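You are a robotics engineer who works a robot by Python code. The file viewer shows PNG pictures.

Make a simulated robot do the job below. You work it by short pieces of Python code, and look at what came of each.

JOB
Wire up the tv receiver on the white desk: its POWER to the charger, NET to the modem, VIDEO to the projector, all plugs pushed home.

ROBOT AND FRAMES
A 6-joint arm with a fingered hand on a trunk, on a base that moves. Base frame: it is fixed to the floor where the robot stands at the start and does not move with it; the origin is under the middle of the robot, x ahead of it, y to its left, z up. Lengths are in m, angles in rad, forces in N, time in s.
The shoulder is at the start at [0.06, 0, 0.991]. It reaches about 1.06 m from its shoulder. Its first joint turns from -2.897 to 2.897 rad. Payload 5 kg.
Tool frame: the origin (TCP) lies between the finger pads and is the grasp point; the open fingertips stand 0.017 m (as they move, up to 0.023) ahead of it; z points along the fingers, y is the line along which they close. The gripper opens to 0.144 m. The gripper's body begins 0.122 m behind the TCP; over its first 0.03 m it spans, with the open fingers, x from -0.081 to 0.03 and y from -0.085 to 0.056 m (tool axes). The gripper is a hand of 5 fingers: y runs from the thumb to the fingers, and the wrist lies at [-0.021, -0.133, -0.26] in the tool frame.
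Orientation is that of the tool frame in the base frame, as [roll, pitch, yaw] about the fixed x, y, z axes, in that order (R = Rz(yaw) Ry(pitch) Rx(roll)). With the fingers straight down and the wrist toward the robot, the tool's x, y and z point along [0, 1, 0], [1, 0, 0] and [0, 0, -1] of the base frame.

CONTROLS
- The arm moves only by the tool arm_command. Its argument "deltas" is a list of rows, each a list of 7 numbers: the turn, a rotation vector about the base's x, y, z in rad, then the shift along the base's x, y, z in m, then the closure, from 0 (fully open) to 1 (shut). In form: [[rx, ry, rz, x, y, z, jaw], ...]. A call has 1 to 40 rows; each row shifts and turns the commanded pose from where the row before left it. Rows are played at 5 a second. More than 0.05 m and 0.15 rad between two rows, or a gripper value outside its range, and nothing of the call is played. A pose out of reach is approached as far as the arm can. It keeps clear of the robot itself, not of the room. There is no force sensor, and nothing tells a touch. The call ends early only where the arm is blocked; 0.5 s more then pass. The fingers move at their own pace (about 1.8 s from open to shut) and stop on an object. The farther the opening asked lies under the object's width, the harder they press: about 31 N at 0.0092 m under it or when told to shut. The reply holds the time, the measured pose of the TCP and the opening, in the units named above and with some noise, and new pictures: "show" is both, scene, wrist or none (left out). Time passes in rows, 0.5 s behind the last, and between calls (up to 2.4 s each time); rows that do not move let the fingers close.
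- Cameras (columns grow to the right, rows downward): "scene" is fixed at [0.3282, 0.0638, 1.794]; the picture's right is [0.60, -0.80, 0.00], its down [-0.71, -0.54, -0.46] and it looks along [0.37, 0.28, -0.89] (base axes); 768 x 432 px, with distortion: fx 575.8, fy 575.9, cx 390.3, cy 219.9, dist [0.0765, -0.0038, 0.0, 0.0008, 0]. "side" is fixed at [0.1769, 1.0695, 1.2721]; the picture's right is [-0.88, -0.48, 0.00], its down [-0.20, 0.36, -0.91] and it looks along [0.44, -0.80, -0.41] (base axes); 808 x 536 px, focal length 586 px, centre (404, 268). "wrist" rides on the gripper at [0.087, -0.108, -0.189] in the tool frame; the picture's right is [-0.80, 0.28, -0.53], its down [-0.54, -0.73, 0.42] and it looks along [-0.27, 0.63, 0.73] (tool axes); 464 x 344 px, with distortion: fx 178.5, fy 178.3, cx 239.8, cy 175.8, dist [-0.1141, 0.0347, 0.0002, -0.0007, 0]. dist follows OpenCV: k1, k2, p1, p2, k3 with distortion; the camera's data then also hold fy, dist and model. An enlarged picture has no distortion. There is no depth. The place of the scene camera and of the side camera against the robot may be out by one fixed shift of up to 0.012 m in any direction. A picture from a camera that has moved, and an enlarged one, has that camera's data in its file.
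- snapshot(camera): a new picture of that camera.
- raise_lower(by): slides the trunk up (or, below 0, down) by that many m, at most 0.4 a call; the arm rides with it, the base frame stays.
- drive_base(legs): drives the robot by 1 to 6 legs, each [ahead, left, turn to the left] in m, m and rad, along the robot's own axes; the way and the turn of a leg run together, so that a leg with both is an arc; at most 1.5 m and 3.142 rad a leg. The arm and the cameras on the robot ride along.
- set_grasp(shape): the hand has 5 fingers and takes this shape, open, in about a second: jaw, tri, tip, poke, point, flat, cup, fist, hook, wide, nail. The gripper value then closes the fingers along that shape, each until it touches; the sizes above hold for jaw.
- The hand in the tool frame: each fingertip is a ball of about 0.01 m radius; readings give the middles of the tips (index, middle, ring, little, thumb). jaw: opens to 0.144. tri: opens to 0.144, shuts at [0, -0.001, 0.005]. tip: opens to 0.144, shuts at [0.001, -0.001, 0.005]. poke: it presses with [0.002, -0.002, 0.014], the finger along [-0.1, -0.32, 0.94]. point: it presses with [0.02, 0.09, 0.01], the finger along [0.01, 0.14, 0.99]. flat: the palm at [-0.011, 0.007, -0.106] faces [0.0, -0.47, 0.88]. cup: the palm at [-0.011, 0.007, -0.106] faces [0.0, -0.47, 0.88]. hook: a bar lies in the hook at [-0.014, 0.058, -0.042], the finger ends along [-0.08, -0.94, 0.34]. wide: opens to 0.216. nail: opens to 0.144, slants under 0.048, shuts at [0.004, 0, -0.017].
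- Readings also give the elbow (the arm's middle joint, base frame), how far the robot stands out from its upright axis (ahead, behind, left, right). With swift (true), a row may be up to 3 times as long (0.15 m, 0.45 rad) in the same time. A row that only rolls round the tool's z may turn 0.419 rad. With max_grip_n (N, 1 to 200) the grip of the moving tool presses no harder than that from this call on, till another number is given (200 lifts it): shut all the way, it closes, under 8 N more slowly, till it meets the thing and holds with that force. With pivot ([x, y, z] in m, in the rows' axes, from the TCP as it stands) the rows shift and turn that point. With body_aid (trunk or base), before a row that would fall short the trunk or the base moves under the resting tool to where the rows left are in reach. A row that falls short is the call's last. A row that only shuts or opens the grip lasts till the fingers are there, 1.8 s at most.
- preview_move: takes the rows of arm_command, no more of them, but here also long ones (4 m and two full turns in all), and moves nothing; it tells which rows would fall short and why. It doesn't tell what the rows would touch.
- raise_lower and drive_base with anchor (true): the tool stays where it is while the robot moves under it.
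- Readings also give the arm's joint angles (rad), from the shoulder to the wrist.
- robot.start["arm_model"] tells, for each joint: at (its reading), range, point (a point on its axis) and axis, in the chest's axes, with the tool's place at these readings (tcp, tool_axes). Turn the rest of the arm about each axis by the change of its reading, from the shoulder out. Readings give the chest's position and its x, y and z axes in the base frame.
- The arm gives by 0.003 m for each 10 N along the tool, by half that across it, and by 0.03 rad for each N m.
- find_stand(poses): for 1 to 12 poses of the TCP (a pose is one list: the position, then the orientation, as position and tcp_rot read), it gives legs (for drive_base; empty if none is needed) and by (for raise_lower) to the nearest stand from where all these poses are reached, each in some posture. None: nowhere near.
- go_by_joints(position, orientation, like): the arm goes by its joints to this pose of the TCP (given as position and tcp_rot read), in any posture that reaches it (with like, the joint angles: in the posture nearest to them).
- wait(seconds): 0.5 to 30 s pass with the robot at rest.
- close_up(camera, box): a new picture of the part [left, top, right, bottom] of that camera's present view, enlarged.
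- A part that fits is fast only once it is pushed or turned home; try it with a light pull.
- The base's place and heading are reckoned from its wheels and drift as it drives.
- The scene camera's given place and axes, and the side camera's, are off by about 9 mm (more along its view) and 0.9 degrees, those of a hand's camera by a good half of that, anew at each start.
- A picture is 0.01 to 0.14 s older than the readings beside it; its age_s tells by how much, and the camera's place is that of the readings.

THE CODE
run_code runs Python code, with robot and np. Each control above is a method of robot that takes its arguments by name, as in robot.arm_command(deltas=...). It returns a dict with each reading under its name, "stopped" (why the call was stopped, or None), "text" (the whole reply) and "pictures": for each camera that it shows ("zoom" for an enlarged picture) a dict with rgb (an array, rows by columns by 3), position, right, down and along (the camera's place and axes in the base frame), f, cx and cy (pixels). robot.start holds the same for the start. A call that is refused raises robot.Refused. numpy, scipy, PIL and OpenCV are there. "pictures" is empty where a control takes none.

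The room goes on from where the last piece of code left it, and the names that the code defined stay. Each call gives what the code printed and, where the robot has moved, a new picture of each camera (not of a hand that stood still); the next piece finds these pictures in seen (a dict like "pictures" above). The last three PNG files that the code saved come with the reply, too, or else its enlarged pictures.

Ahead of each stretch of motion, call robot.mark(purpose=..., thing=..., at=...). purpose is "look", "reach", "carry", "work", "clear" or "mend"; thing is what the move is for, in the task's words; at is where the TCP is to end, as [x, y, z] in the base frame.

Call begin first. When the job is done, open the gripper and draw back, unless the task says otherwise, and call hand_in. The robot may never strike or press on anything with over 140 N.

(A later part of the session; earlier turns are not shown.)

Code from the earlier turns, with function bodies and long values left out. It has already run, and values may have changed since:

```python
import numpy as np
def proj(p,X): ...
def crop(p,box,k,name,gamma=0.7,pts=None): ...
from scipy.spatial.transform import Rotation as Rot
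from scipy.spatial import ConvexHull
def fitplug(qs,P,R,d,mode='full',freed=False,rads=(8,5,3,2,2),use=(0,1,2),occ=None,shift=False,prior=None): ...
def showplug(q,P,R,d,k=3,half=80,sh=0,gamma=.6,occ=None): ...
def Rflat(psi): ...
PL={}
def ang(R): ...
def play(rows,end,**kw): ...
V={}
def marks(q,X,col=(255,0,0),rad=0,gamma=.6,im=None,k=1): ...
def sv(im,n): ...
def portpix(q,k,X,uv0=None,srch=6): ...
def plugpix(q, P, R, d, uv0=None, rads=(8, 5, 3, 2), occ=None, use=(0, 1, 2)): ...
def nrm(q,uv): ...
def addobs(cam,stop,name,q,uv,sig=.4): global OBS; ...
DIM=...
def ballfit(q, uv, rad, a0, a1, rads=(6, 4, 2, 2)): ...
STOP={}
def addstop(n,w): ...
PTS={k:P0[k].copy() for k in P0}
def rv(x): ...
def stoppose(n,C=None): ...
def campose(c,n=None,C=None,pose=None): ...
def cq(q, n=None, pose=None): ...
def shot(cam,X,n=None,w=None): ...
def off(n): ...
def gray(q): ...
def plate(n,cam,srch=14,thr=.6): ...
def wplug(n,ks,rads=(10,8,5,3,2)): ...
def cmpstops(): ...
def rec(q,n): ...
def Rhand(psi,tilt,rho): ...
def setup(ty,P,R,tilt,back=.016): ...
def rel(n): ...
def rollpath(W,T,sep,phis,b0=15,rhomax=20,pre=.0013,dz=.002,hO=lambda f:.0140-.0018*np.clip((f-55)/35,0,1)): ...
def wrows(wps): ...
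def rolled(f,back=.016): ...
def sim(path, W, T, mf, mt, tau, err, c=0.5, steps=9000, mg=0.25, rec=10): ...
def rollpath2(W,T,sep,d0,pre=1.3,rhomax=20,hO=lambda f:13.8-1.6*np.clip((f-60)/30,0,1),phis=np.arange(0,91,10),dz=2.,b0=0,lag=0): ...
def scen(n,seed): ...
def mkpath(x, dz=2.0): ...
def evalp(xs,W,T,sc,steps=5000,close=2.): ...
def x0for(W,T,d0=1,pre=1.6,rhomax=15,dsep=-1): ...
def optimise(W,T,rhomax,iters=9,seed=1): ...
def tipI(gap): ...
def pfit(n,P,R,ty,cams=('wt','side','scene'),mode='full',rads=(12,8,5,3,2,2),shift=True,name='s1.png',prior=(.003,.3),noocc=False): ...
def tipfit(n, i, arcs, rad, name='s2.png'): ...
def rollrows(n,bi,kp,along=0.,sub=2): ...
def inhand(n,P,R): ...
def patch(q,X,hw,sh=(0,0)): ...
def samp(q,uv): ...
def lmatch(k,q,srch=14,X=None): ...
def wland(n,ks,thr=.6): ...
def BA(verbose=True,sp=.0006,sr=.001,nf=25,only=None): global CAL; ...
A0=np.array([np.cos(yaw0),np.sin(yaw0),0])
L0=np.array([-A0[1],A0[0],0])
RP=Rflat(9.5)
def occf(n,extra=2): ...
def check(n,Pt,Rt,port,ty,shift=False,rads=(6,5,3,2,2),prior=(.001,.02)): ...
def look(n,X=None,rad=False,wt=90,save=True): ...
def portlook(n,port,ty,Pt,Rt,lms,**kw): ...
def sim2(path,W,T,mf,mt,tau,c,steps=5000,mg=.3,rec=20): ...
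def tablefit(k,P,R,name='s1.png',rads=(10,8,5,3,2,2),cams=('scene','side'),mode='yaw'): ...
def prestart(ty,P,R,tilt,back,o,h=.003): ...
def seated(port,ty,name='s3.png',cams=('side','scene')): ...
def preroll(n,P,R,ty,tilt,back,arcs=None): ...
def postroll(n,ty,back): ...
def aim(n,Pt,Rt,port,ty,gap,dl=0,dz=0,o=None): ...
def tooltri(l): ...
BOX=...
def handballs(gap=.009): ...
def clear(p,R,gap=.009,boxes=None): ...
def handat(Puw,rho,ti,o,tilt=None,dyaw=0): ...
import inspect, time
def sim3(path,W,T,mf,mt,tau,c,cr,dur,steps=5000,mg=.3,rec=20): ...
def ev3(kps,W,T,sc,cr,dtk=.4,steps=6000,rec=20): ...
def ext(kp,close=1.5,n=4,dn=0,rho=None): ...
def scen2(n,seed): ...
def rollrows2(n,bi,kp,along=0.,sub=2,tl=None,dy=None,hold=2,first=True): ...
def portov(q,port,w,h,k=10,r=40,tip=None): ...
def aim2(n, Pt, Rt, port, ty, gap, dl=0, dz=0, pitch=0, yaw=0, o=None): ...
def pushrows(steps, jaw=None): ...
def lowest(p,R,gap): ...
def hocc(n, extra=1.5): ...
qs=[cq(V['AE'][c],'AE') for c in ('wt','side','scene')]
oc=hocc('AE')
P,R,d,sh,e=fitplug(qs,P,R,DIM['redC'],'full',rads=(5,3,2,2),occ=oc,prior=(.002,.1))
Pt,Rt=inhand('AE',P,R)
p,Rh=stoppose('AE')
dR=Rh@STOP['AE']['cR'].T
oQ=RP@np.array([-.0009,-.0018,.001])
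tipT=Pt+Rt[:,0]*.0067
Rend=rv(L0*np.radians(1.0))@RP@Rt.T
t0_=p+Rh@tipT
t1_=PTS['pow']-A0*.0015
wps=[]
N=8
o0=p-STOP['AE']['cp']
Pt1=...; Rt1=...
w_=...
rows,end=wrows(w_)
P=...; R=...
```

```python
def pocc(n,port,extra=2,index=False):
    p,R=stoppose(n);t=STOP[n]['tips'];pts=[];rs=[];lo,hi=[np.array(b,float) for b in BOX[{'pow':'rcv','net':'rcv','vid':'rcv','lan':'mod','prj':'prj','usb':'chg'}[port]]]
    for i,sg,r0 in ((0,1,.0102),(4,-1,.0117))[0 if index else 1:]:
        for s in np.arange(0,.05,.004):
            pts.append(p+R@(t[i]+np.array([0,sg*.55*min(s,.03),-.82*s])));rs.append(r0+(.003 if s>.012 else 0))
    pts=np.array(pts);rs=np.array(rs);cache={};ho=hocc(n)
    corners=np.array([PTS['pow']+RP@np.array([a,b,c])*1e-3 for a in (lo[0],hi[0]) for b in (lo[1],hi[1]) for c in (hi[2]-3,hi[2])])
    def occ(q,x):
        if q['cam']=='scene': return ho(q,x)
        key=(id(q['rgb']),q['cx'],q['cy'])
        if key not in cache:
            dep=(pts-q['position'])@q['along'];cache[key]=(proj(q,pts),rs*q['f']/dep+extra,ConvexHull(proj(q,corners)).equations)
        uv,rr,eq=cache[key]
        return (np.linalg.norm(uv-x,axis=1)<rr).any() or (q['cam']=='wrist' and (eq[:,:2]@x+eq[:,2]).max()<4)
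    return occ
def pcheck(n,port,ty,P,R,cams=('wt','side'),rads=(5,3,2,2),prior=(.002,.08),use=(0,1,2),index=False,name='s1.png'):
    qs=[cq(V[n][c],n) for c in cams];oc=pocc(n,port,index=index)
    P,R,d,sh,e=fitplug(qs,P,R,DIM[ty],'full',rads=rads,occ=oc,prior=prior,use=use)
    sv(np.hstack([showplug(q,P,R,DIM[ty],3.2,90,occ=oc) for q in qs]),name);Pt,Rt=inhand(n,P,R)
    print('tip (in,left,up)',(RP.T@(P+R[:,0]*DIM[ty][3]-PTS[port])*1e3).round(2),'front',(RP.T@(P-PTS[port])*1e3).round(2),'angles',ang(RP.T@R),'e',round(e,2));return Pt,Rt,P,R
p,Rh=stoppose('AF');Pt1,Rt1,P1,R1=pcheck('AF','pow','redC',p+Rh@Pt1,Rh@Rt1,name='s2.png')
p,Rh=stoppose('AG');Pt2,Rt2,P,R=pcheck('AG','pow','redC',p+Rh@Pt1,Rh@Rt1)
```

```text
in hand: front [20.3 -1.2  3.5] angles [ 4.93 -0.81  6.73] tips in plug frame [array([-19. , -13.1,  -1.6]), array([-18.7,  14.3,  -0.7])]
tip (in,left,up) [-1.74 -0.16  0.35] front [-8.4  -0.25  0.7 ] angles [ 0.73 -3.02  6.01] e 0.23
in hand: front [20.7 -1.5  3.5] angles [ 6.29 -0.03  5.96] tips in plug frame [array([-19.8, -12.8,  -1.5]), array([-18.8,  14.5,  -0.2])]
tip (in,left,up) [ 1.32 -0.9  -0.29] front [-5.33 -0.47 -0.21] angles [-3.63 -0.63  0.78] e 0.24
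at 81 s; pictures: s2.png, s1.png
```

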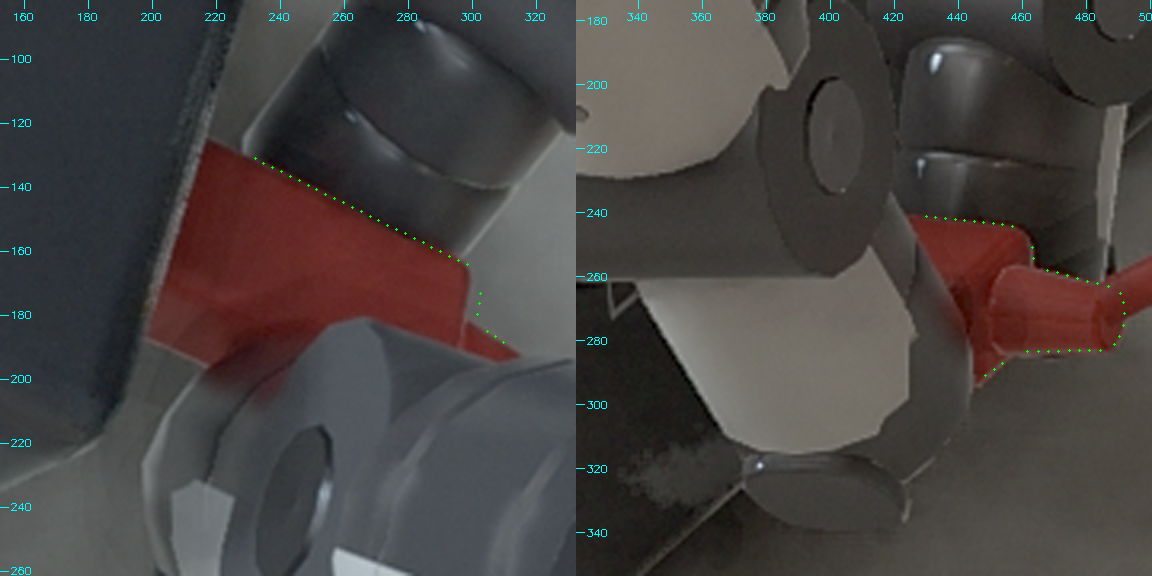

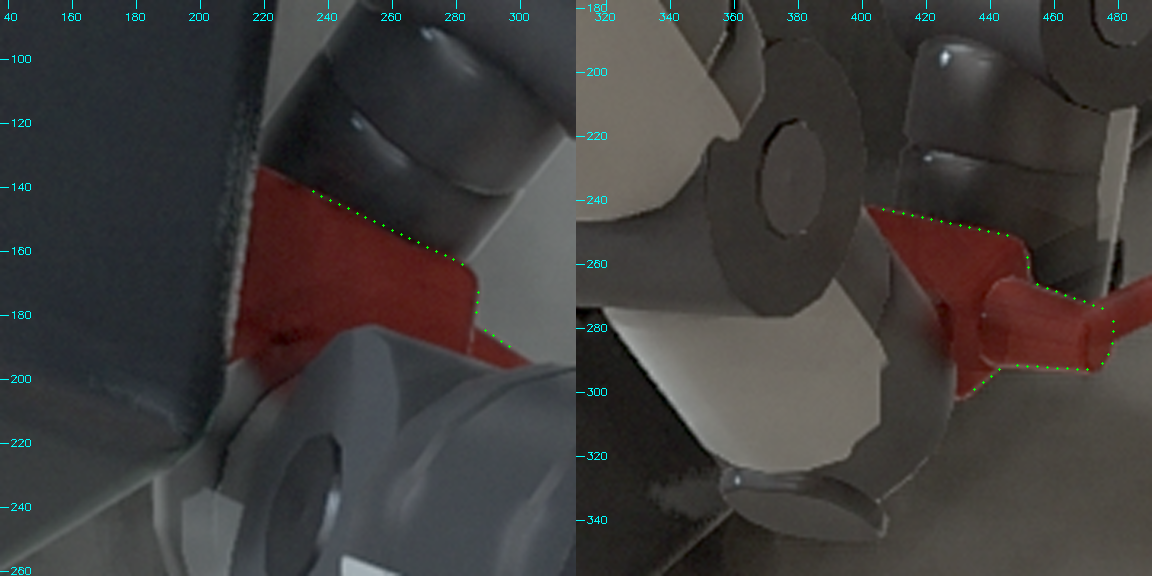

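```python
rows,end=pushrows([(.5,-.3,0,2.2,0),(2,-.4,0,2.2,0),(3.5,-.4,0,1.6,1),(4.7,-.4,0,1,2),(5.6,-.4,0,.6,3)],1.)
print(clear(end[0]+oQ,end[1]))
robot.mark(purpose='work',thing='small red plug into POWER',at=[float(x) for x in end[0]])
play(rows,end,max_grip_n=200)
def plook(n,port,ty,P,R,lms,**kw):
    D=look(n,X=PTS[port]-A0*.02,save=False);plate(n,'scene');wland(n,lms,.55);BA(False,nf=10)
    print('true-cmd (in,left,up)',(RP.T@(stoppose(n)[0]-STOP[n]['cp'])*1e3).round(1))
    sv(crop(cq(D['side']),[250,150,560,380],3,None,.5),'s2.png')
    return pcheck(n,port,ty,P,R,**kw)
LM=['t_tv','t_rec','t_ver','t_pro','t_tor']
Pt3,Rt3,P,R=plook('AH','pow','redC',PTS['pow']-A0*.002,RP,LM,rads=(9,6,4,3,2,2),prior=(.003,.05))
```

```text
[(np.float64(-2.1), 'thumbIP', 'rcv'), (np.float64(2.8), 'thumb2', 'rcv'), (np.float64(3.3), 'thumb', 'rcv')]
t 82.3 rows 5 pos [0.7844, 0.4076, 0.7946] err mm [-2.6 -1.8 -0.1] rot err deg [ 0.06  0.16 -0.13] open 0.0079 
 tips [0.0027, 0.0142, 0.0063] [-0.0015, -0.0129, 0.0027] q [-0.269, 0.74, 0.0, 1.105, -1.283, 1.819, 1.419]
stop AH cmd [0.787  0.4094 0.7947] read-cmd [-2.6 -1.8 -0.1] cam-cmd [-2.7 -3.1 -0.2] rot read [ 0.06  0.16 -0.13] cam [ 0.02  0.13 -0.15]
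plate AH scene [-0.25 -0.71] 0.97
Traceback (most recent call last):
  File "code95", line 11, in <module>
    Pt3,Rt3,P,R=plook('AH','pow','redC',PTS['pow']-A0*.002,RP,LM,rads=(9,6,4,3,2,2),prior=(.003,.05))
                ~~~~~^^^^^^^^^^^^^^^^^^^^^^^^^^^^^^^^^^^^^^^^^^^^^^^^^^^^^^^^^^^^^^^^^^^^^^^^^^^^^^^^
  File "code95", line 6, in plook
    D=look(n,X=PTS[port]-A0*.02,save=False);plate(n,'scene');wland(n,lms,.55);BA(False,nf=10)
                                                             ~~~~~^^^^^^^^^^^
  File "code45", line 25, in wland
    if k in LM: uv,c,s=lmatch(k,q)
                       ~~~~~~^^^^^
  File "code45", line 11, in lmatch
    z,uv0,hw=LM[k];ref=cq(Z[z]);X=PTS[k] if X is None else X;Xr=onz(ref,*uv0,X[2]);t=samp(ref,patch(ref,Xr,hw));uv=patch(q,Xr,hw)
             ~~^^^
TypeError: list indices must be integers or slices, not str
at 82 s; pictures: scene, wrist, side, 470_zoom.png, 471_zoom.png, 472_zoom.png
```

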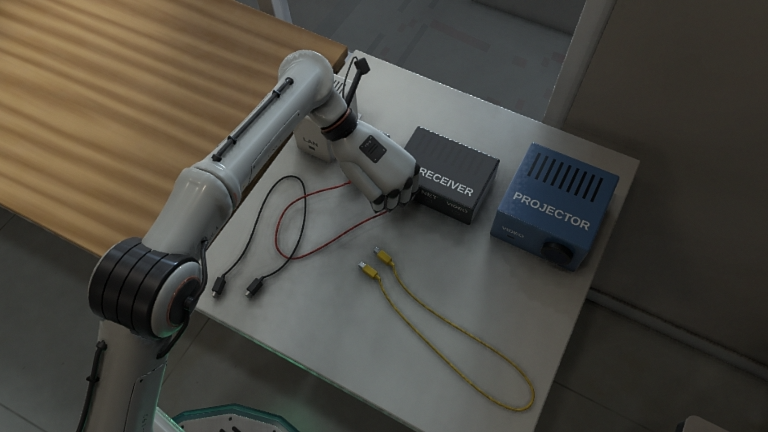

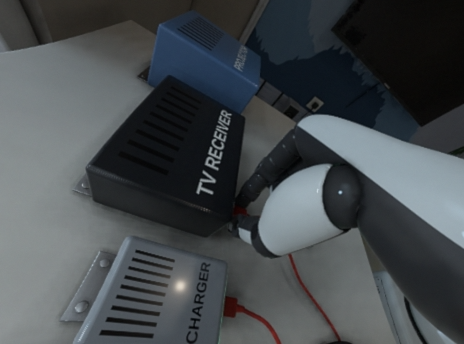

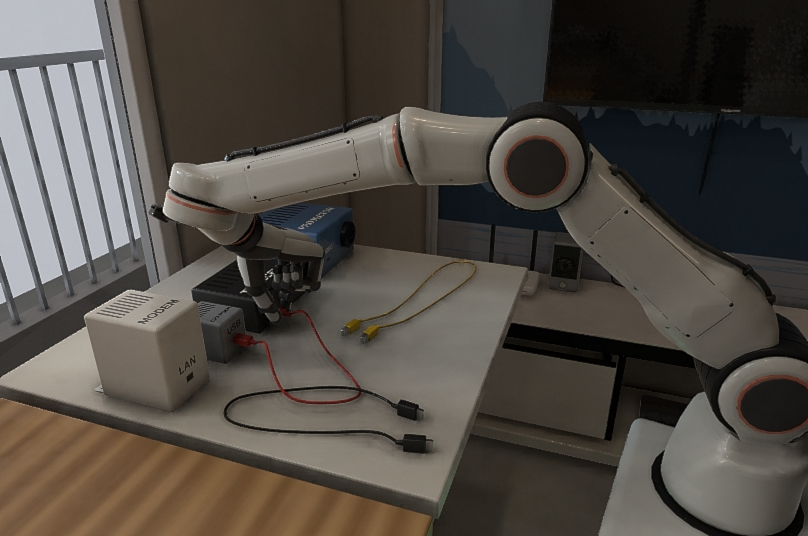

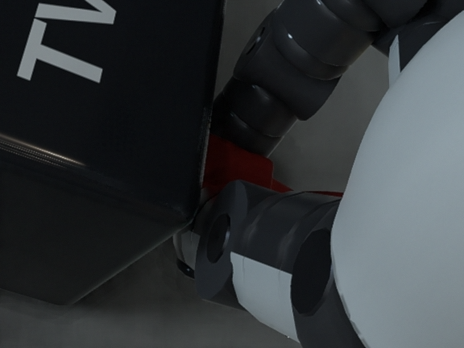

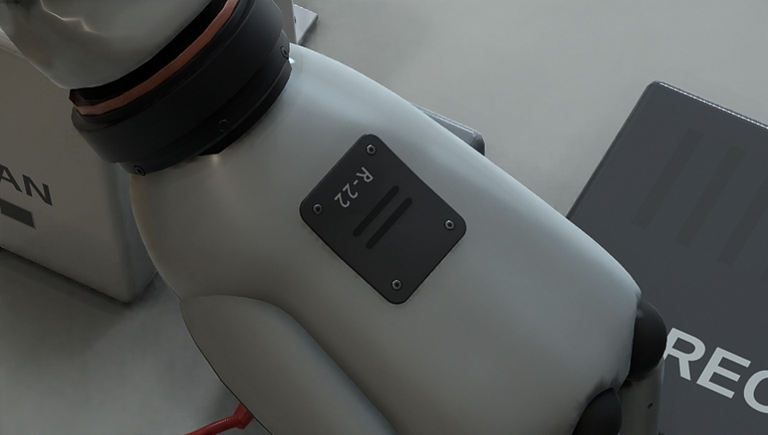

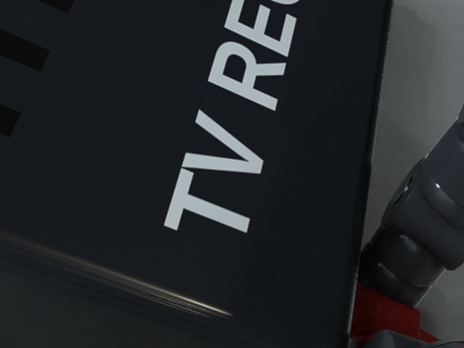

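```python
LMS=['t_tv','t_rec','t_ver','t_pro','t_tor']
LM={'t_mod':('s1',(283,154),.020),'t_chg':('s1',(448,302),.014),'t_tv':('s2',(235,160),.014),'t_rec':('s2',(365,210),.014),'t_ver':('s2',(470,255),.014),'t_pro':('s3',(310,88),.016),'t_tor':('s3',(520,180),.016)}
wland('AH',LMS,.55);BA(False,nf=10);print('true-cmd (in,left,up)',(RP.T@(stoppose('AH')[0]-STOP['AH']['cp'])*1e3).round(1))
sv(crop(cq(V['AH']['side']),[250,150,560,380],3,None,.5),'s2.png')
Pt3,Rt3,P,R=pcheck('AH','pow','redC',PTS['pow']-A0*.003,RP,rads=(9,6,4,3,2,2),prior=(.003,.05))
```

```text
AH t_tv 0.9 [-4.   1.8]
AH t_rec 0.96 [-3.8  1.9]
AH t_ver 0.98 [-3.5  1.7]
AH t_pro 0.95 [-2.8  1.6]
AH t_tor 0.86 [-2.4  1.4]
true-cmd (in,left,up) [-3.4 -1.7  0. ]
in hand: front [19.3 -2.   3.4] angles [9.13 1.05 4.4 ] tips in plug frame [array([-19. , -13.5,  -1.5]), array([-18.8,  14.1,  -0. ])]
tip (in,left,up) [ 4.02 -0.06  0.06] front [-2.63 -0.01 -0.32] angles [-0.41  3.27 -0.74] e 0.25
at 82 s; pictures: s2.png, s1.png
```

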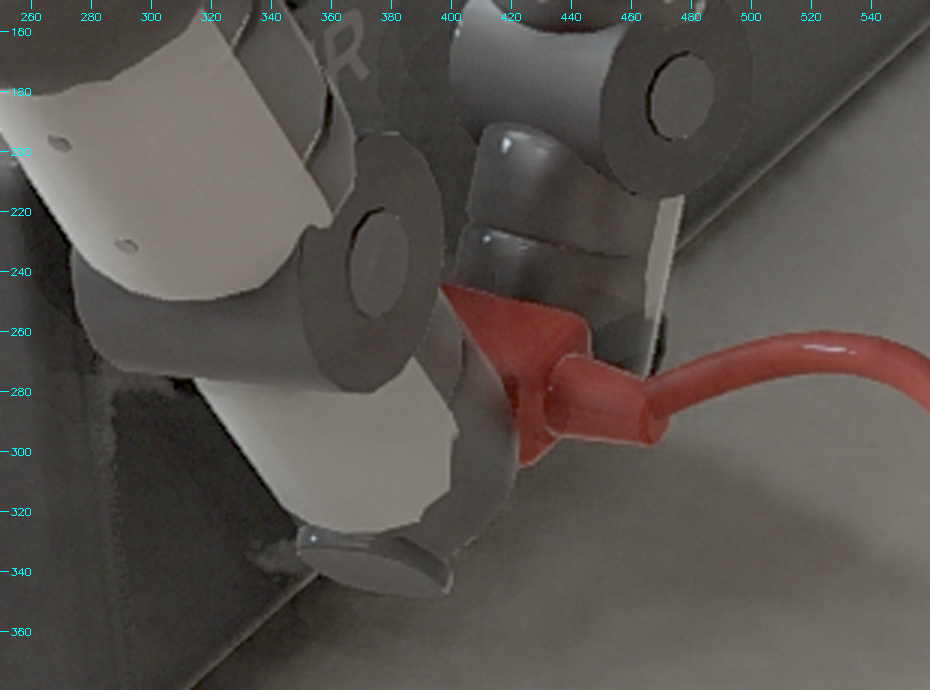

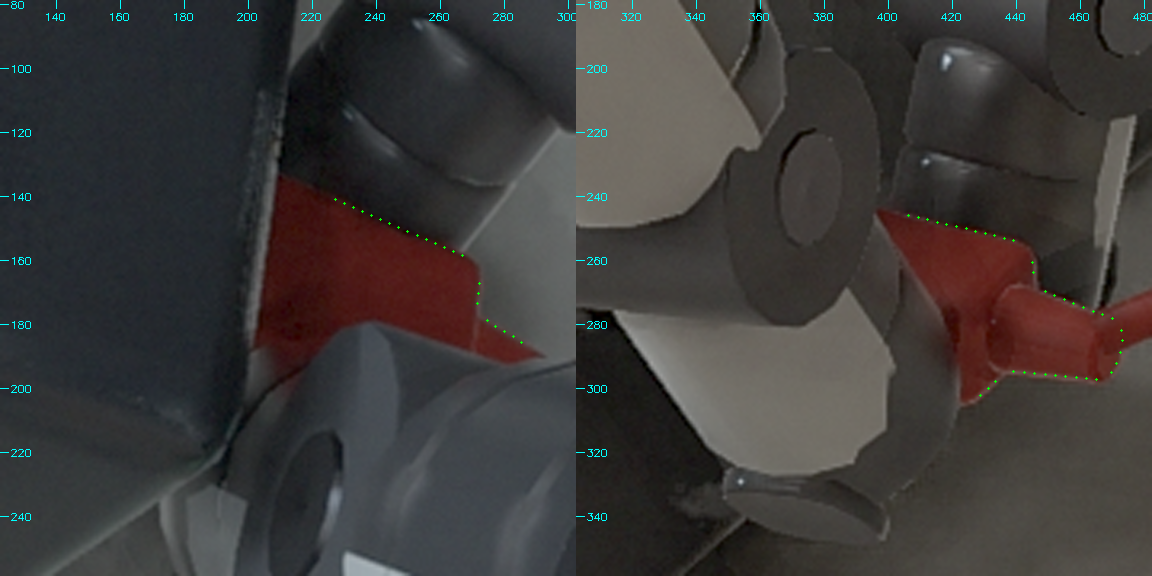

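```python
rows,end=pushrows([(1.2,0,.9,0,0),(2.8,0,1.3,-.4,.3),(4.2,0,1.4,-1,.6),(5.2,0,1.4,-1.5,.8)],1.)
robot.mark(purpose='work',thing='small red plug: press home in POWER',at=[float(x) for x in end[0]])
play(rows,end,max_grip_n=200)
Pt3,Rt3,P,R=plook('AI','pow','redC',PTS['pow']-A0*.0005,RP,LMS,rads=(8,6,4,3,2,2),prior=(.003,.05))
```

```text
t 83.2 rows 4 pos [0.7863, 0.4079, 0.7947] err mm [-5.7 -2.4 -1.4] rot err deg [-0.12  0.61  0.22] open 0.008 
 tips [0.0027, 0.0142, 0.0063] [-0.0015, -0.0129, 0.0027] q [-0.269, 0.759, 0.0, 1.073, -1.293, 1.845, 1.415]
stop AI cmd [0.792  0.4103 0.7961] read-cmd [-5.7 -2.4 -1.4] cam-cmd [-4.1 -3.4  1.1] rot read [-0.12  0.61  0.22] cam [-0.29  0.61  0.15]
plate AI scene [0.32 3.79] 0.97
AI t_tv 0.9 [-1.8 -2.1]
AI t_rec 0.96 [-1.7 -2.6]
AI t_ver 0.98 [-1.4 -3.1]
AI t_pro 0.95 [-0.8 -3.8]
AI t_tor 0.87 [-0.5 -3.8]
true-cmd (in,left,up) [-5.2 -1.8 -0.3]
in hand: front [18.9 -3.   3.9] angles [11.58 -1.74  4.39] tips in plug frame [array([-19.2, -13.7,  -1.9]), array([-18. ,  13.8,  -0.4])]
tip (in,left,up) [7.24 0.53 0.29] front [0.57 0.46 0.23] angles [ 0.58  0.54 -1.04] e 0.23
at 83 s; pictures: scene, wrist, side, s2.png, s1.png
```

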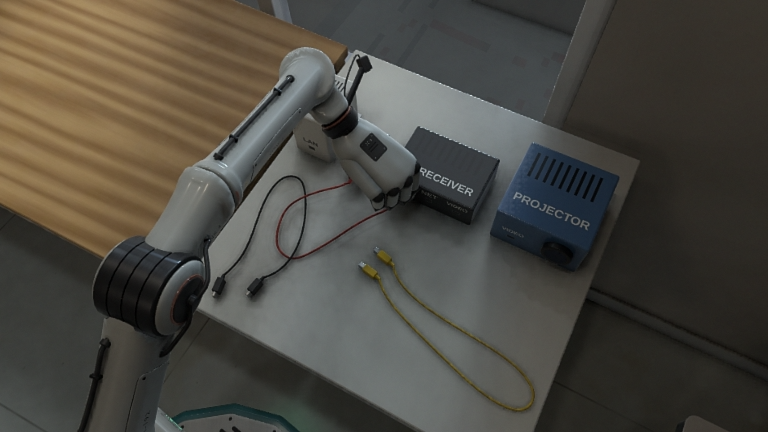

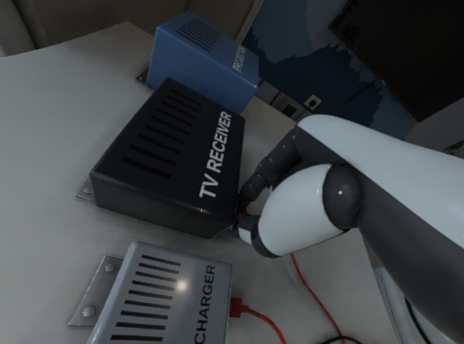

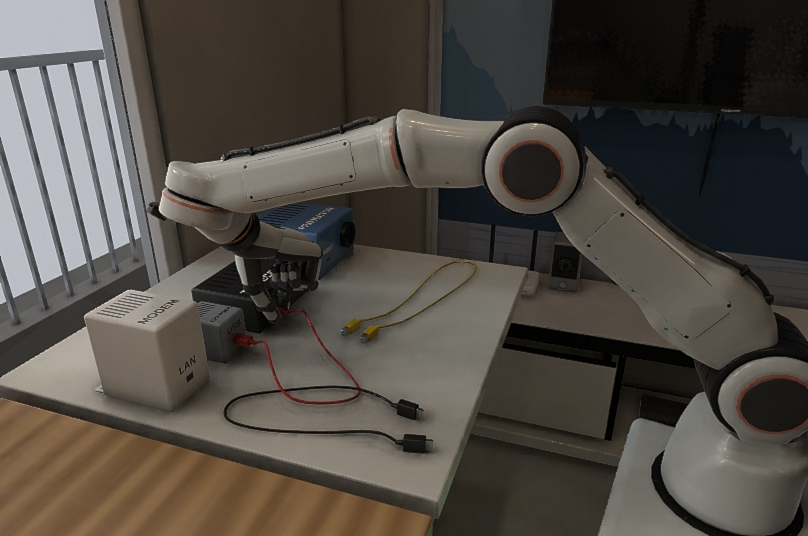

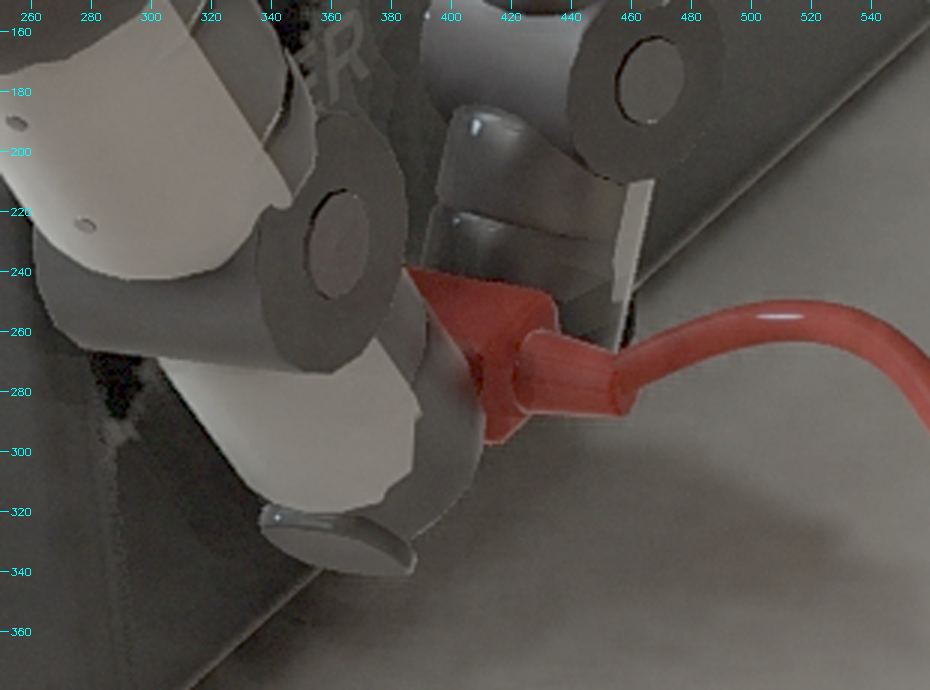

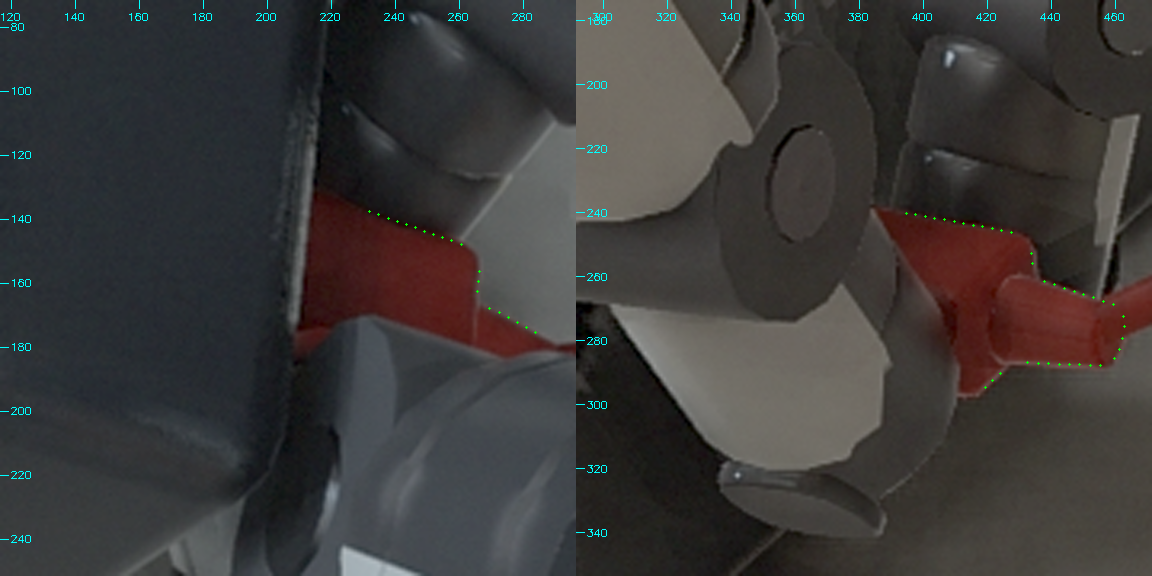

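```python
rows,end=pushrows([(-2.5,0,-.5,2,0),(-5,0,-1,4.5,0),(-6.6,0,-1.3,6.5,0)],1.)
robot.mark(purpose='work',thing='small red plug: light pull to check',at=[float(x) for x in end[0]])
play(rows,end,max_grip_n=200)
Pt3,Rt3,P,R=plook('AJ','pow','redC',PTS['pow'],RP,LMS,rads=(8,6,4,3,2,2),prior=(.003,.05))
```

```text
t 84.3 rows 3 pos [0.7848, 0.4072, 0.7957] err mm [-0.7 -1.9  0.9] rot err deg [ 0.12  0.39 -0.02] open 0.0084 
 tips [0.0018, 0.0126, 0.0065] [0.0013, -0.0135, 0.0023] q [-0.267, 0.682, 0.0, 1.199, -1.246, 1.691, 1.44]
stop AJ cmd [0.7855 0.4091 0.7948] read-cmd [-0.7 -1.9  0.9] cam-cmd [-2.1 -2.6  1.1] rot read [ 0.12  0.39 -0.02] cam [ 0.11  0.38 -0.02]
plate AJ scene [ 3.24 -2.43] 0.96
AJ t_tv 0.91 [5.4 4.6]
AJ t_rec 0.97 [3.8 3.7]
AJ t_ver 0.98 [3.  2.8]
AJ t_pro 0.95 [1.9 1.8]
AJ t_tor 0.86 [1.3 1.1]
true-cmd (in,left,up) [-1.2 -1.6  0.4]
in hand: front [21.6 -0.8  4.2] angles [ 4.24 -1.69  3.83] tips in plug frame [array([-20.7, -12.1,  -2.1]), array([-19.4,  14.2,   0.3])]
tip (in,left,up) [7.16 0.21 0.03] front [ 0.49  0.26 -0.15] angles [-0.42  1.55 -0.86] e 0.24
at 84 s; pictures: scene, wrist, side, s2.png, s1.png
```

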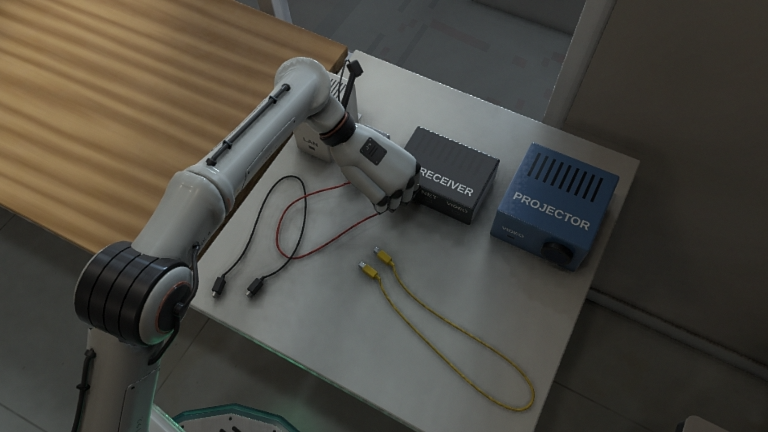

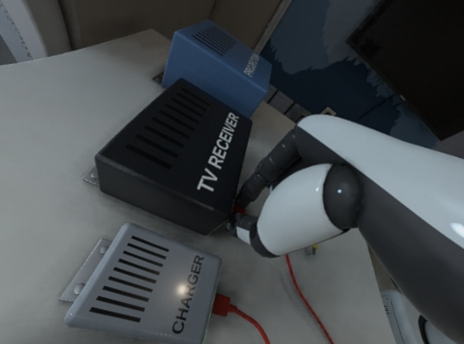

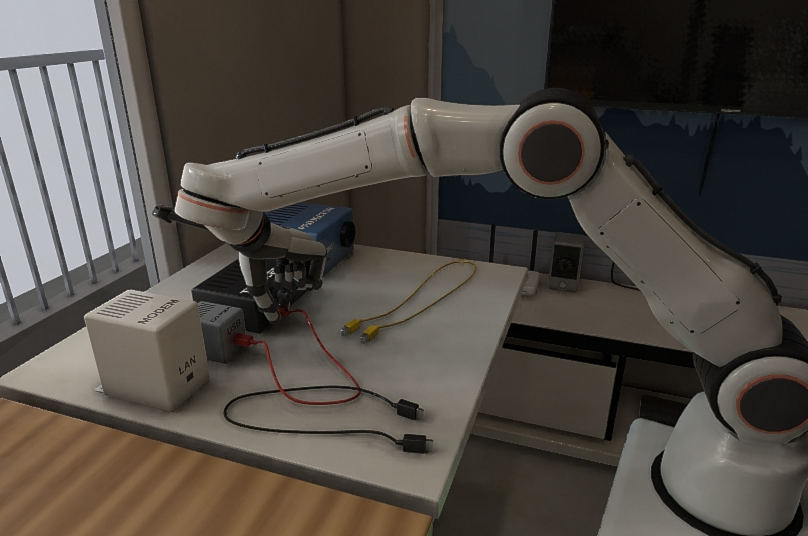

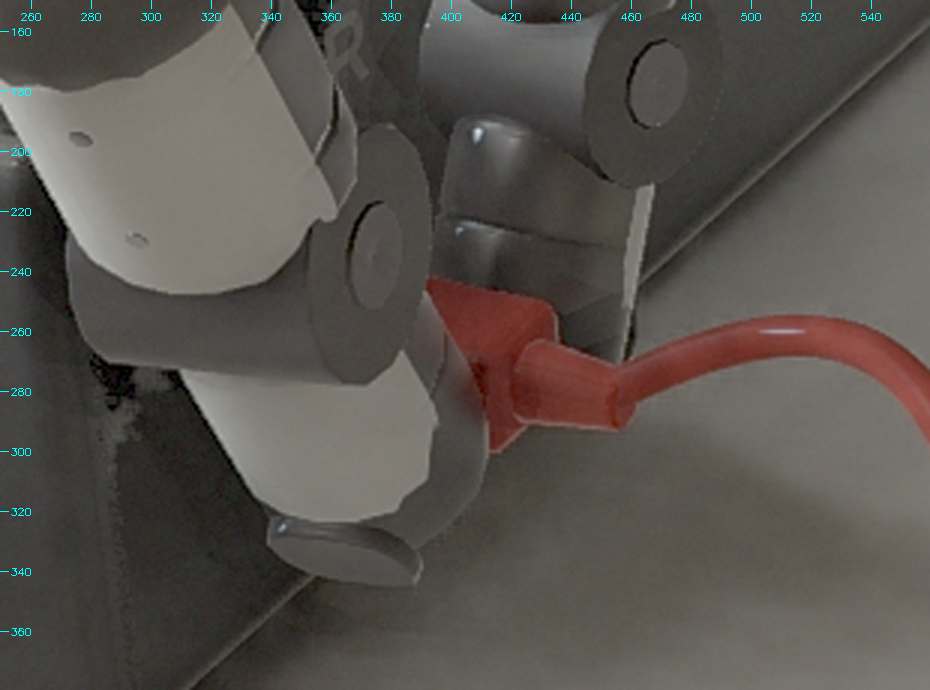

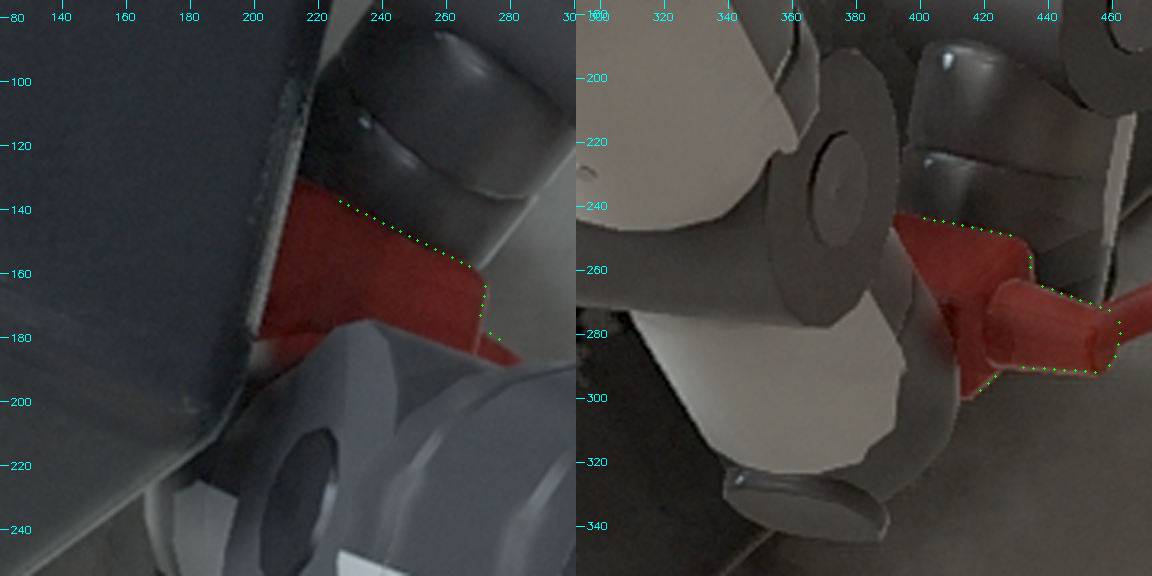

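```python
YP={}
for k,nm in (('yelFar','s1.png'),('yelNear','s2.png')):
    YP[k]=tablefit(k,PTS[k]+PL[k][1][:,0]*.014,PL[k][1],name=nm,mode='full')
Pf,Rf=YP['yelFar'];Pn,Rn=YP['yelNear']
for s in (0,.014,.028): print(s,(Rflat(ang(Rf)[0]).T@(Pn-Rn[:,0]*s-Pf)*1e3).round(1))
q=shot('side',(Pf+Pn)/2);sv(crop(q,[250,170,560,380],4,None,.6),'s3.png')
```

```text
yelFar front [0.6774 0.3669 0.7678] angles [84.82  0.   89.14] mid height 0.0072 0.25
yelNear front [0.6376 0.3709 0.7677] angles [88.74 -0.01 89.37] mid height 0.0072 0.25
0 [ 0.4 40.  -0.1]
0.014 [-13.6  39.   -0.1]
0.028 [-27.5  38.1  -0.1]
at 84 s; pictures: s1.png, s2.png, s3.png
```

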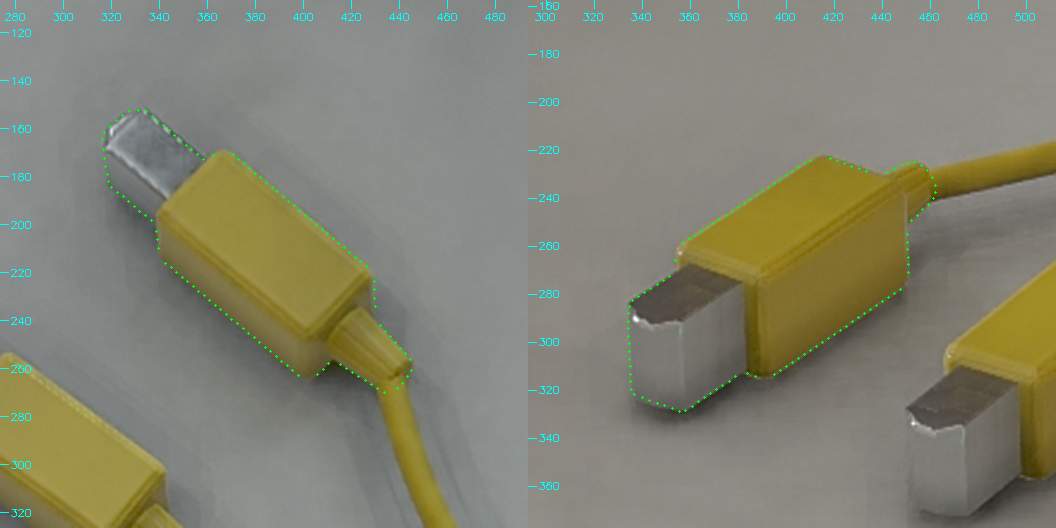

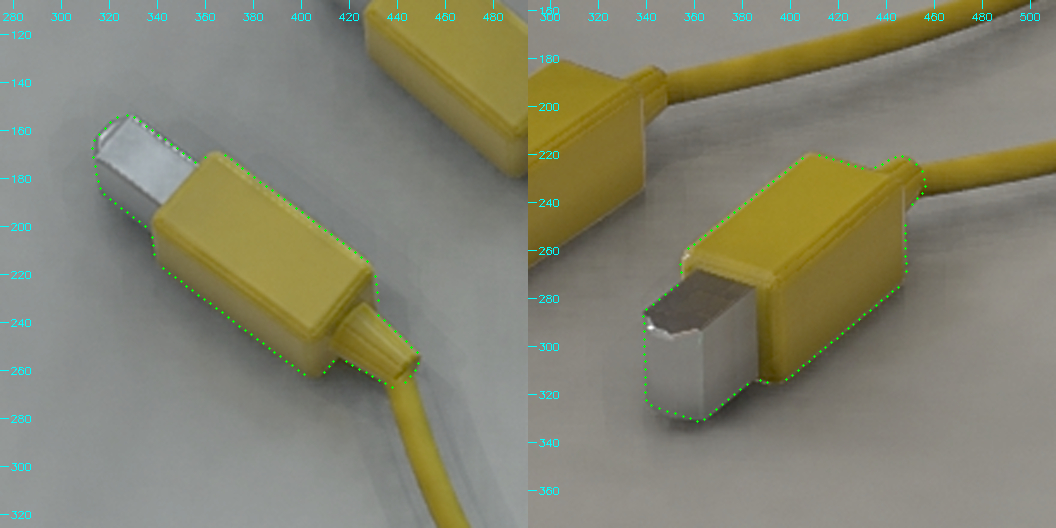

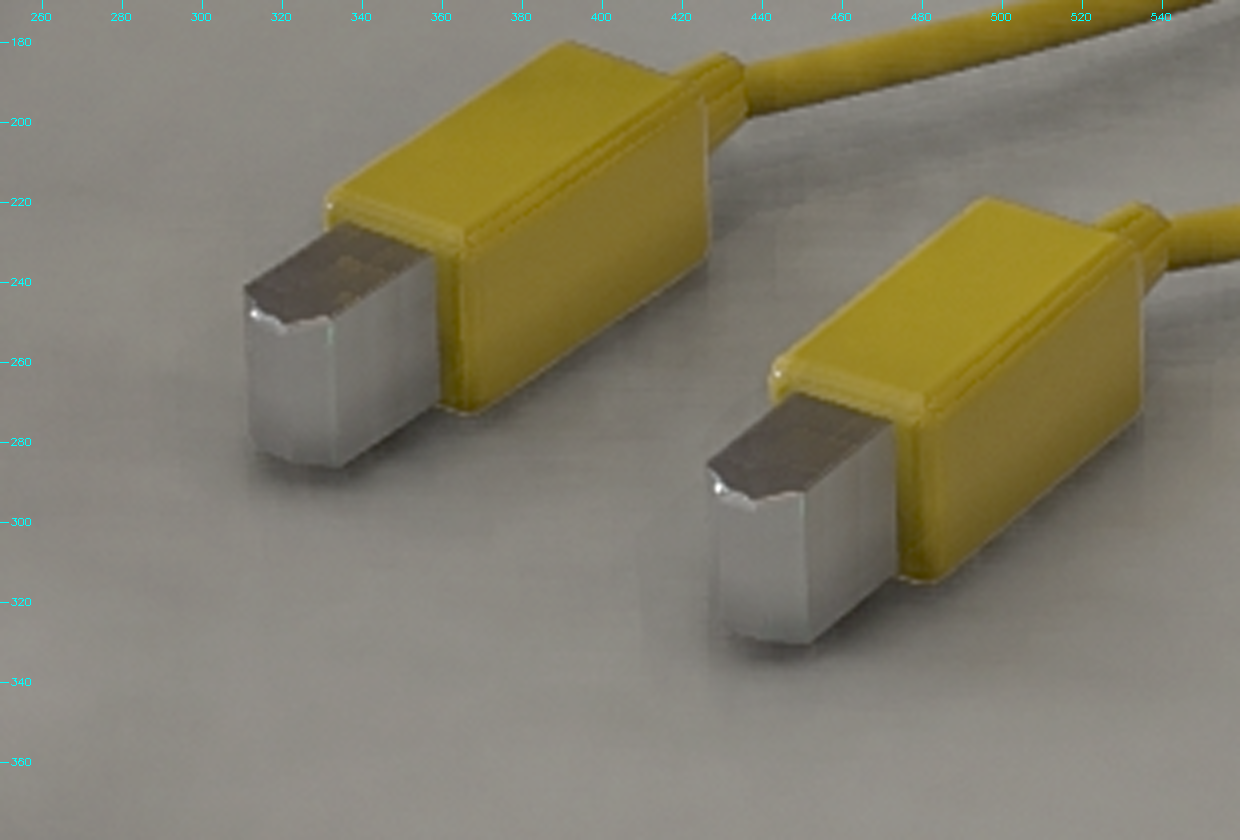

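```python
def mk2(x,W,two):
    # x: sep0,sep1, knots (index u, index w, rho deg)
    k=np.array(x[2:]).reshape(-1,3);k=np.vstack([k[0]+[0,5,0],k,[k[-1,0]+.5,8.4,.5],[k[-1,0]+.5,8.4,.5]])
    sep=np.full(len(k),x[1])
    if two: sep[:3]=x[0]
    ln=np.radians(k[:,2])-2/sep
    return np.c_[k[:,0],k[:,1],k[:,0]-sep*np.cos(ln),k[:,1]-sep*np.sin(ln),k[:,2],sep]
def cost2(xs,W,T,sc,two,nb,steps=4500):
    kps=[mk2(x,W,two) for x in xs];o,low=ev3([k[:,:5] for k in kps],W,T,sc,sc['cr'],steps=steps,rec=16)
    f=o[-1,:,:,0];c=np.clip((np.abs(90-f)-2)/30,0,1.3)+low*.6+np.maximum(0,o[:,:,:,9].max(0)-18)*.02+(o[-1,:,:,3]<3)*.5+np.clip((80-o[-5,:,:,0])/100,0,.3)
    if nb:
        for i,k in enumerate(kps):
            s=np.linspace(0,len(k)-1,17);tu=np.interp(s,np.arange(len(k)),k[:,2]);rh=np.radians(26+np.interp(s,np.arange(len(k)),k[:,4]));tw=np.median(o[:17,i,:,11],1)
            c[i]+=.25*np.maximum(0,13.3-((tu-nb[0])*np.cos(rh)+(tw-nb[1])*np.sin(rh))).max()
    return c,o
def opt2(mu,W,T,two,nb,rhomax=18,iters=14,seed=0,sd0=1.):
    g=np.random.default_rng(seed);sd=np.r_[.6,.6,np.tile([.8,.6,1.6],6)]*sd0;mu=np.array(mu,float)
    def fix(x):
        x=x.copy();k=x[2:].reshape(-1,3);k[:,2]=np.clip(k[:,2],-8,rhomax);k[:,1]=np.maximum(k[:,1],9.);x[1]=np.clip(x[1],W+20-4.5,W+20-2.3);x[0]=min(x[0],x[1]-3.3);return x
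    for it in range(iters):
        sc=scen2(32,100+it);z=g.standard_normal((14,len(mu)));zz=z[:,2:].reshape(14,6,3);zz[:]=.6*zz+.8*g.standard_normal((14,1,3));z[:,2:]=zz.reshape(14,-1)
        xs=[fix(mu+s*sd*a) for a in z for s in (1,-1)];cs,o=cost2(xs,W,T,sc,two,nb);m=cs.mean(1);b=np.argsort(m)[:7];w=np.log(8)-np.log(np.arange(1,8));mu=fix(w@np.array(xs)[b]/w.sum());sd*=.93
    rep2(mu,W,T,two,nb);return mu
def rep2(mu,W,T,two,nb):
    sc=scen2(256,7);cs,o=cost2([mu],W,T,sc,two,nb,8000);f=o[-1,0,:,0]
    print('cost',cs.mean().round(3),'ok',(np.abs(f-90)<8).mean().round(3),np.percentile(f,[1,3,10,50,99]).round());print(mk2(mu,W,two).round(1));print(np.median(o[:,0],1)[::2].round(1))
t0=time.time()
y0=np.r_[26.5,30.6, -1.5,18.5,8, 4,19,10, 9.5,18.8,12, 14.5,16.5,9, 18.5,14,5, 23,10.5,2]
yA=opt2(y0,14.1,13.9,True,(-38.9,14.1));print(time.time()-t0)
```

```text
cost 0.015 ok 1.0 [87. 88. 88. 89. 91.]
[[ -1.9  23.9 -26.7  23.4   5.7  24.8]
 [ -1.9  18.9 -26.7  18.4   5.7  24.8]
 [  3.2  19.  -21.6  16.6  10.3  24.8]
 [  8.3  17.9 -22.5  13.2  12.4  31.1]
 [ 13.6  15.4 -17.2  11.3  11.4  31.1]
 [ 17.5  14.  -13.6  12.5   6.4  31.1]
 [ 21.4  10.2  -9.7  11.4   1.5  31.1]
 [ 21.9   8.4  -9.2  10.1   0.5  31.1]
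 [ 21.9   8.4  -9.2  10.1   0.5  31.1]]
[[  0.   -7.    7.    0.    0.    5.1 -19.8  16.8  16.3   0.   23.9  23.4]
 [  1.6  -6.8   6.7   8.7   0.    4.7 -20.2  15.5  13.8   9.   22.1  21.1]
 [ 20.9  -4.    8.2   7.9   0.    1.6 -20.5  15.6   4.    9.1  22.2  19.2]
 [ 41.5  -0.8   8.9   7.9   0.   -1.1 -21.   15.6  -8.7   9.7  21.4  16.1]
 [ 58.7   1.9   8.6   6.7   1.6  -2.6 -15.4  15.7 -13.3  10.3  19.   14.8]
 [ 70.4   3.8   8.1   4.2   4.9  -3.3 -13.7  16.  -14.4   8.7  16.8  16.1]
 [ 86.5   6.1   6.7   4.5   7.1  -5.2 -10.4  15.9 -16.2   9.2  13.1  16.1]
 [ 89.    6.4   6.6   5.4   7.2  -4.9  -8.8  15.9 -16.8  10.7  11.7  15.1]
 [ 89.4   6.5   6.6   5.7   6.9  -4.6  -7.8  15.8 -17.    9.1  11.3  14.3]]
37.02399516105652
at 84 s; pictures: none, as the robot has not moved
```

```python
y1=yA.copy();y1[1]=30.;y1[4]=-3;y1[7]=5
yB=opt2(y1,14.1,13.9,False,(-38.9,14.1),seed=1)
y2=yA.copy();y2[4]=13;y2[7]=13
yC=opt2(y2,14.1,13.9,False,None,seed=2)
```

```text
cost 0.005 ok 1.0 [87. 88. 89. 90. 92.]
[[  0.6  23.  -28.7  27.6  -5.1  29.7]
 [  0.6  18.  -28.7  22.6  -5.1  29.7]
 [  4.7  18.1 -24.9  16.6   6.9  29.7]
 [  9.1  15.8 -20.   10.   15.2  29.7]
 [ 15.5  14.7 -13.7   9.2  14.5  29.7]
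 [ 18.6  12.  -10.9   9.4   8.9  29.7]
 [ 22.1   9.9  -7.5  10.4   2.9  29.7]
 [ 22.6   8.4  -7.   10.1   0.5  29.7]
 [ 22.6   8.4  -7.   10.1   0.5  29.7]]
[[  0.2  -7.    7.    3.6   0.    7.6 -21.7  15.9  20.6   0.   23.1  27.6]
 [  2.2  -6.7   6.7  10.1   0.    7.1 -22.4  15.3  18.1  10.2  21.7  25.7]
 [ 24.3  -3.6   8.4   8.6   0.    2.2 -24.   15.5   1.4   9.5  21.6  19.5]
 [ 44.3  -0.4   8.7  10.1   0.   -1.1 -17.5  15.3  -9.8  13.   20.5  14.1]
 [ 62.3   2.8   8.3   5.2   8.3  -3.4 -14.4  15.9 -13.1  12.9  18.8  14.8]
 [ 74.9   4.8   7.5   6.3  10.2  -4.5 -12.5  15.8 -14.7  13.   16.1  15.5]
 [ 87.9   6.6   6.6   5.8  11.1  -5.9 -10.   15.8 -15.9  10.6  13.1  15.9]
 [ 89.7   6.9   6.6   6.1  11.1  -5.4  -9.   15.8 -16.2  11.5  12.   15.6]
 [ 90.2   7.    6.6   6.7  10.7  -5.1  -8.1  15.7 -16.5  10.3  11.6  14.8]]
cost 0.005 ok 1.0 [88. 88. 89. 91. 92.]
[[ -1.7  22.9 -31.4  15.9  17.   30.5]
 [ -1.7  17.9 -31.4  10.9  17.   30.5]
 [  3.4  17.2 -26.3  10.3  17.   30.5]
 [  8.4  16.1 -21.2   8.9  17.5  30.5]
 [ 13.8  13.8 -16.2   8.2  14.2  30.5]
 [ 18.6  12.  -11.7   8.4  10.7  30.5]
 [ 22.2   9.1  -8.3   8.    5.9  30.5]
 [ 22.7   8.4  -7.8  10.1   0.5  30.5]
 [ 22.7   8.4  -7.8  10.1   0.5  30.5]]
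[[  0.2  -7.    7.    5.3   0.    5.2 -24.5  15.9   8.9   0.   23.   15.9]
 [  2.   -6.8   6.7  10.5   0.    4.7 -24.7  15.3   6.6  10.8  21.8  14.2]
 [ 19.6  -4.2   8.   10.8   0.    2.7 -22.8  15.3  -1.9  11.8  21.4  13.7]
 [ 39.2  -1.2   8.7   9.8   0.    0.3 -17.7  15.4  -9.5  12.   20.4  12.6]
 [ 54.8   1.5   8.5   7.    6.1  -0.9 -15.3  15.7 -12.4  13.8  18.4  13.7]
 [ 72.    4.5   7.8   5.4   9.3  -3.4 -12.   15.8 -15.1  11.8  15.8  14.2]
 [ 89.    6.6   6.7   6.2   8.5  -5.2  -6.   15.8 -17.    9.2  12.1  12.4]
 [ 90.3   7.    6.7   6.1   8.5  -4.3  -6.3  15.8 -17.    6.   10.9  13.3]
 [ 90.5   7.1   6.8   6.4   8.3  -4.3  -5.9  15.7 -17.    4.4  10.8  13. ]]
at 84 s; pictures: none, as the robot has not moved
```

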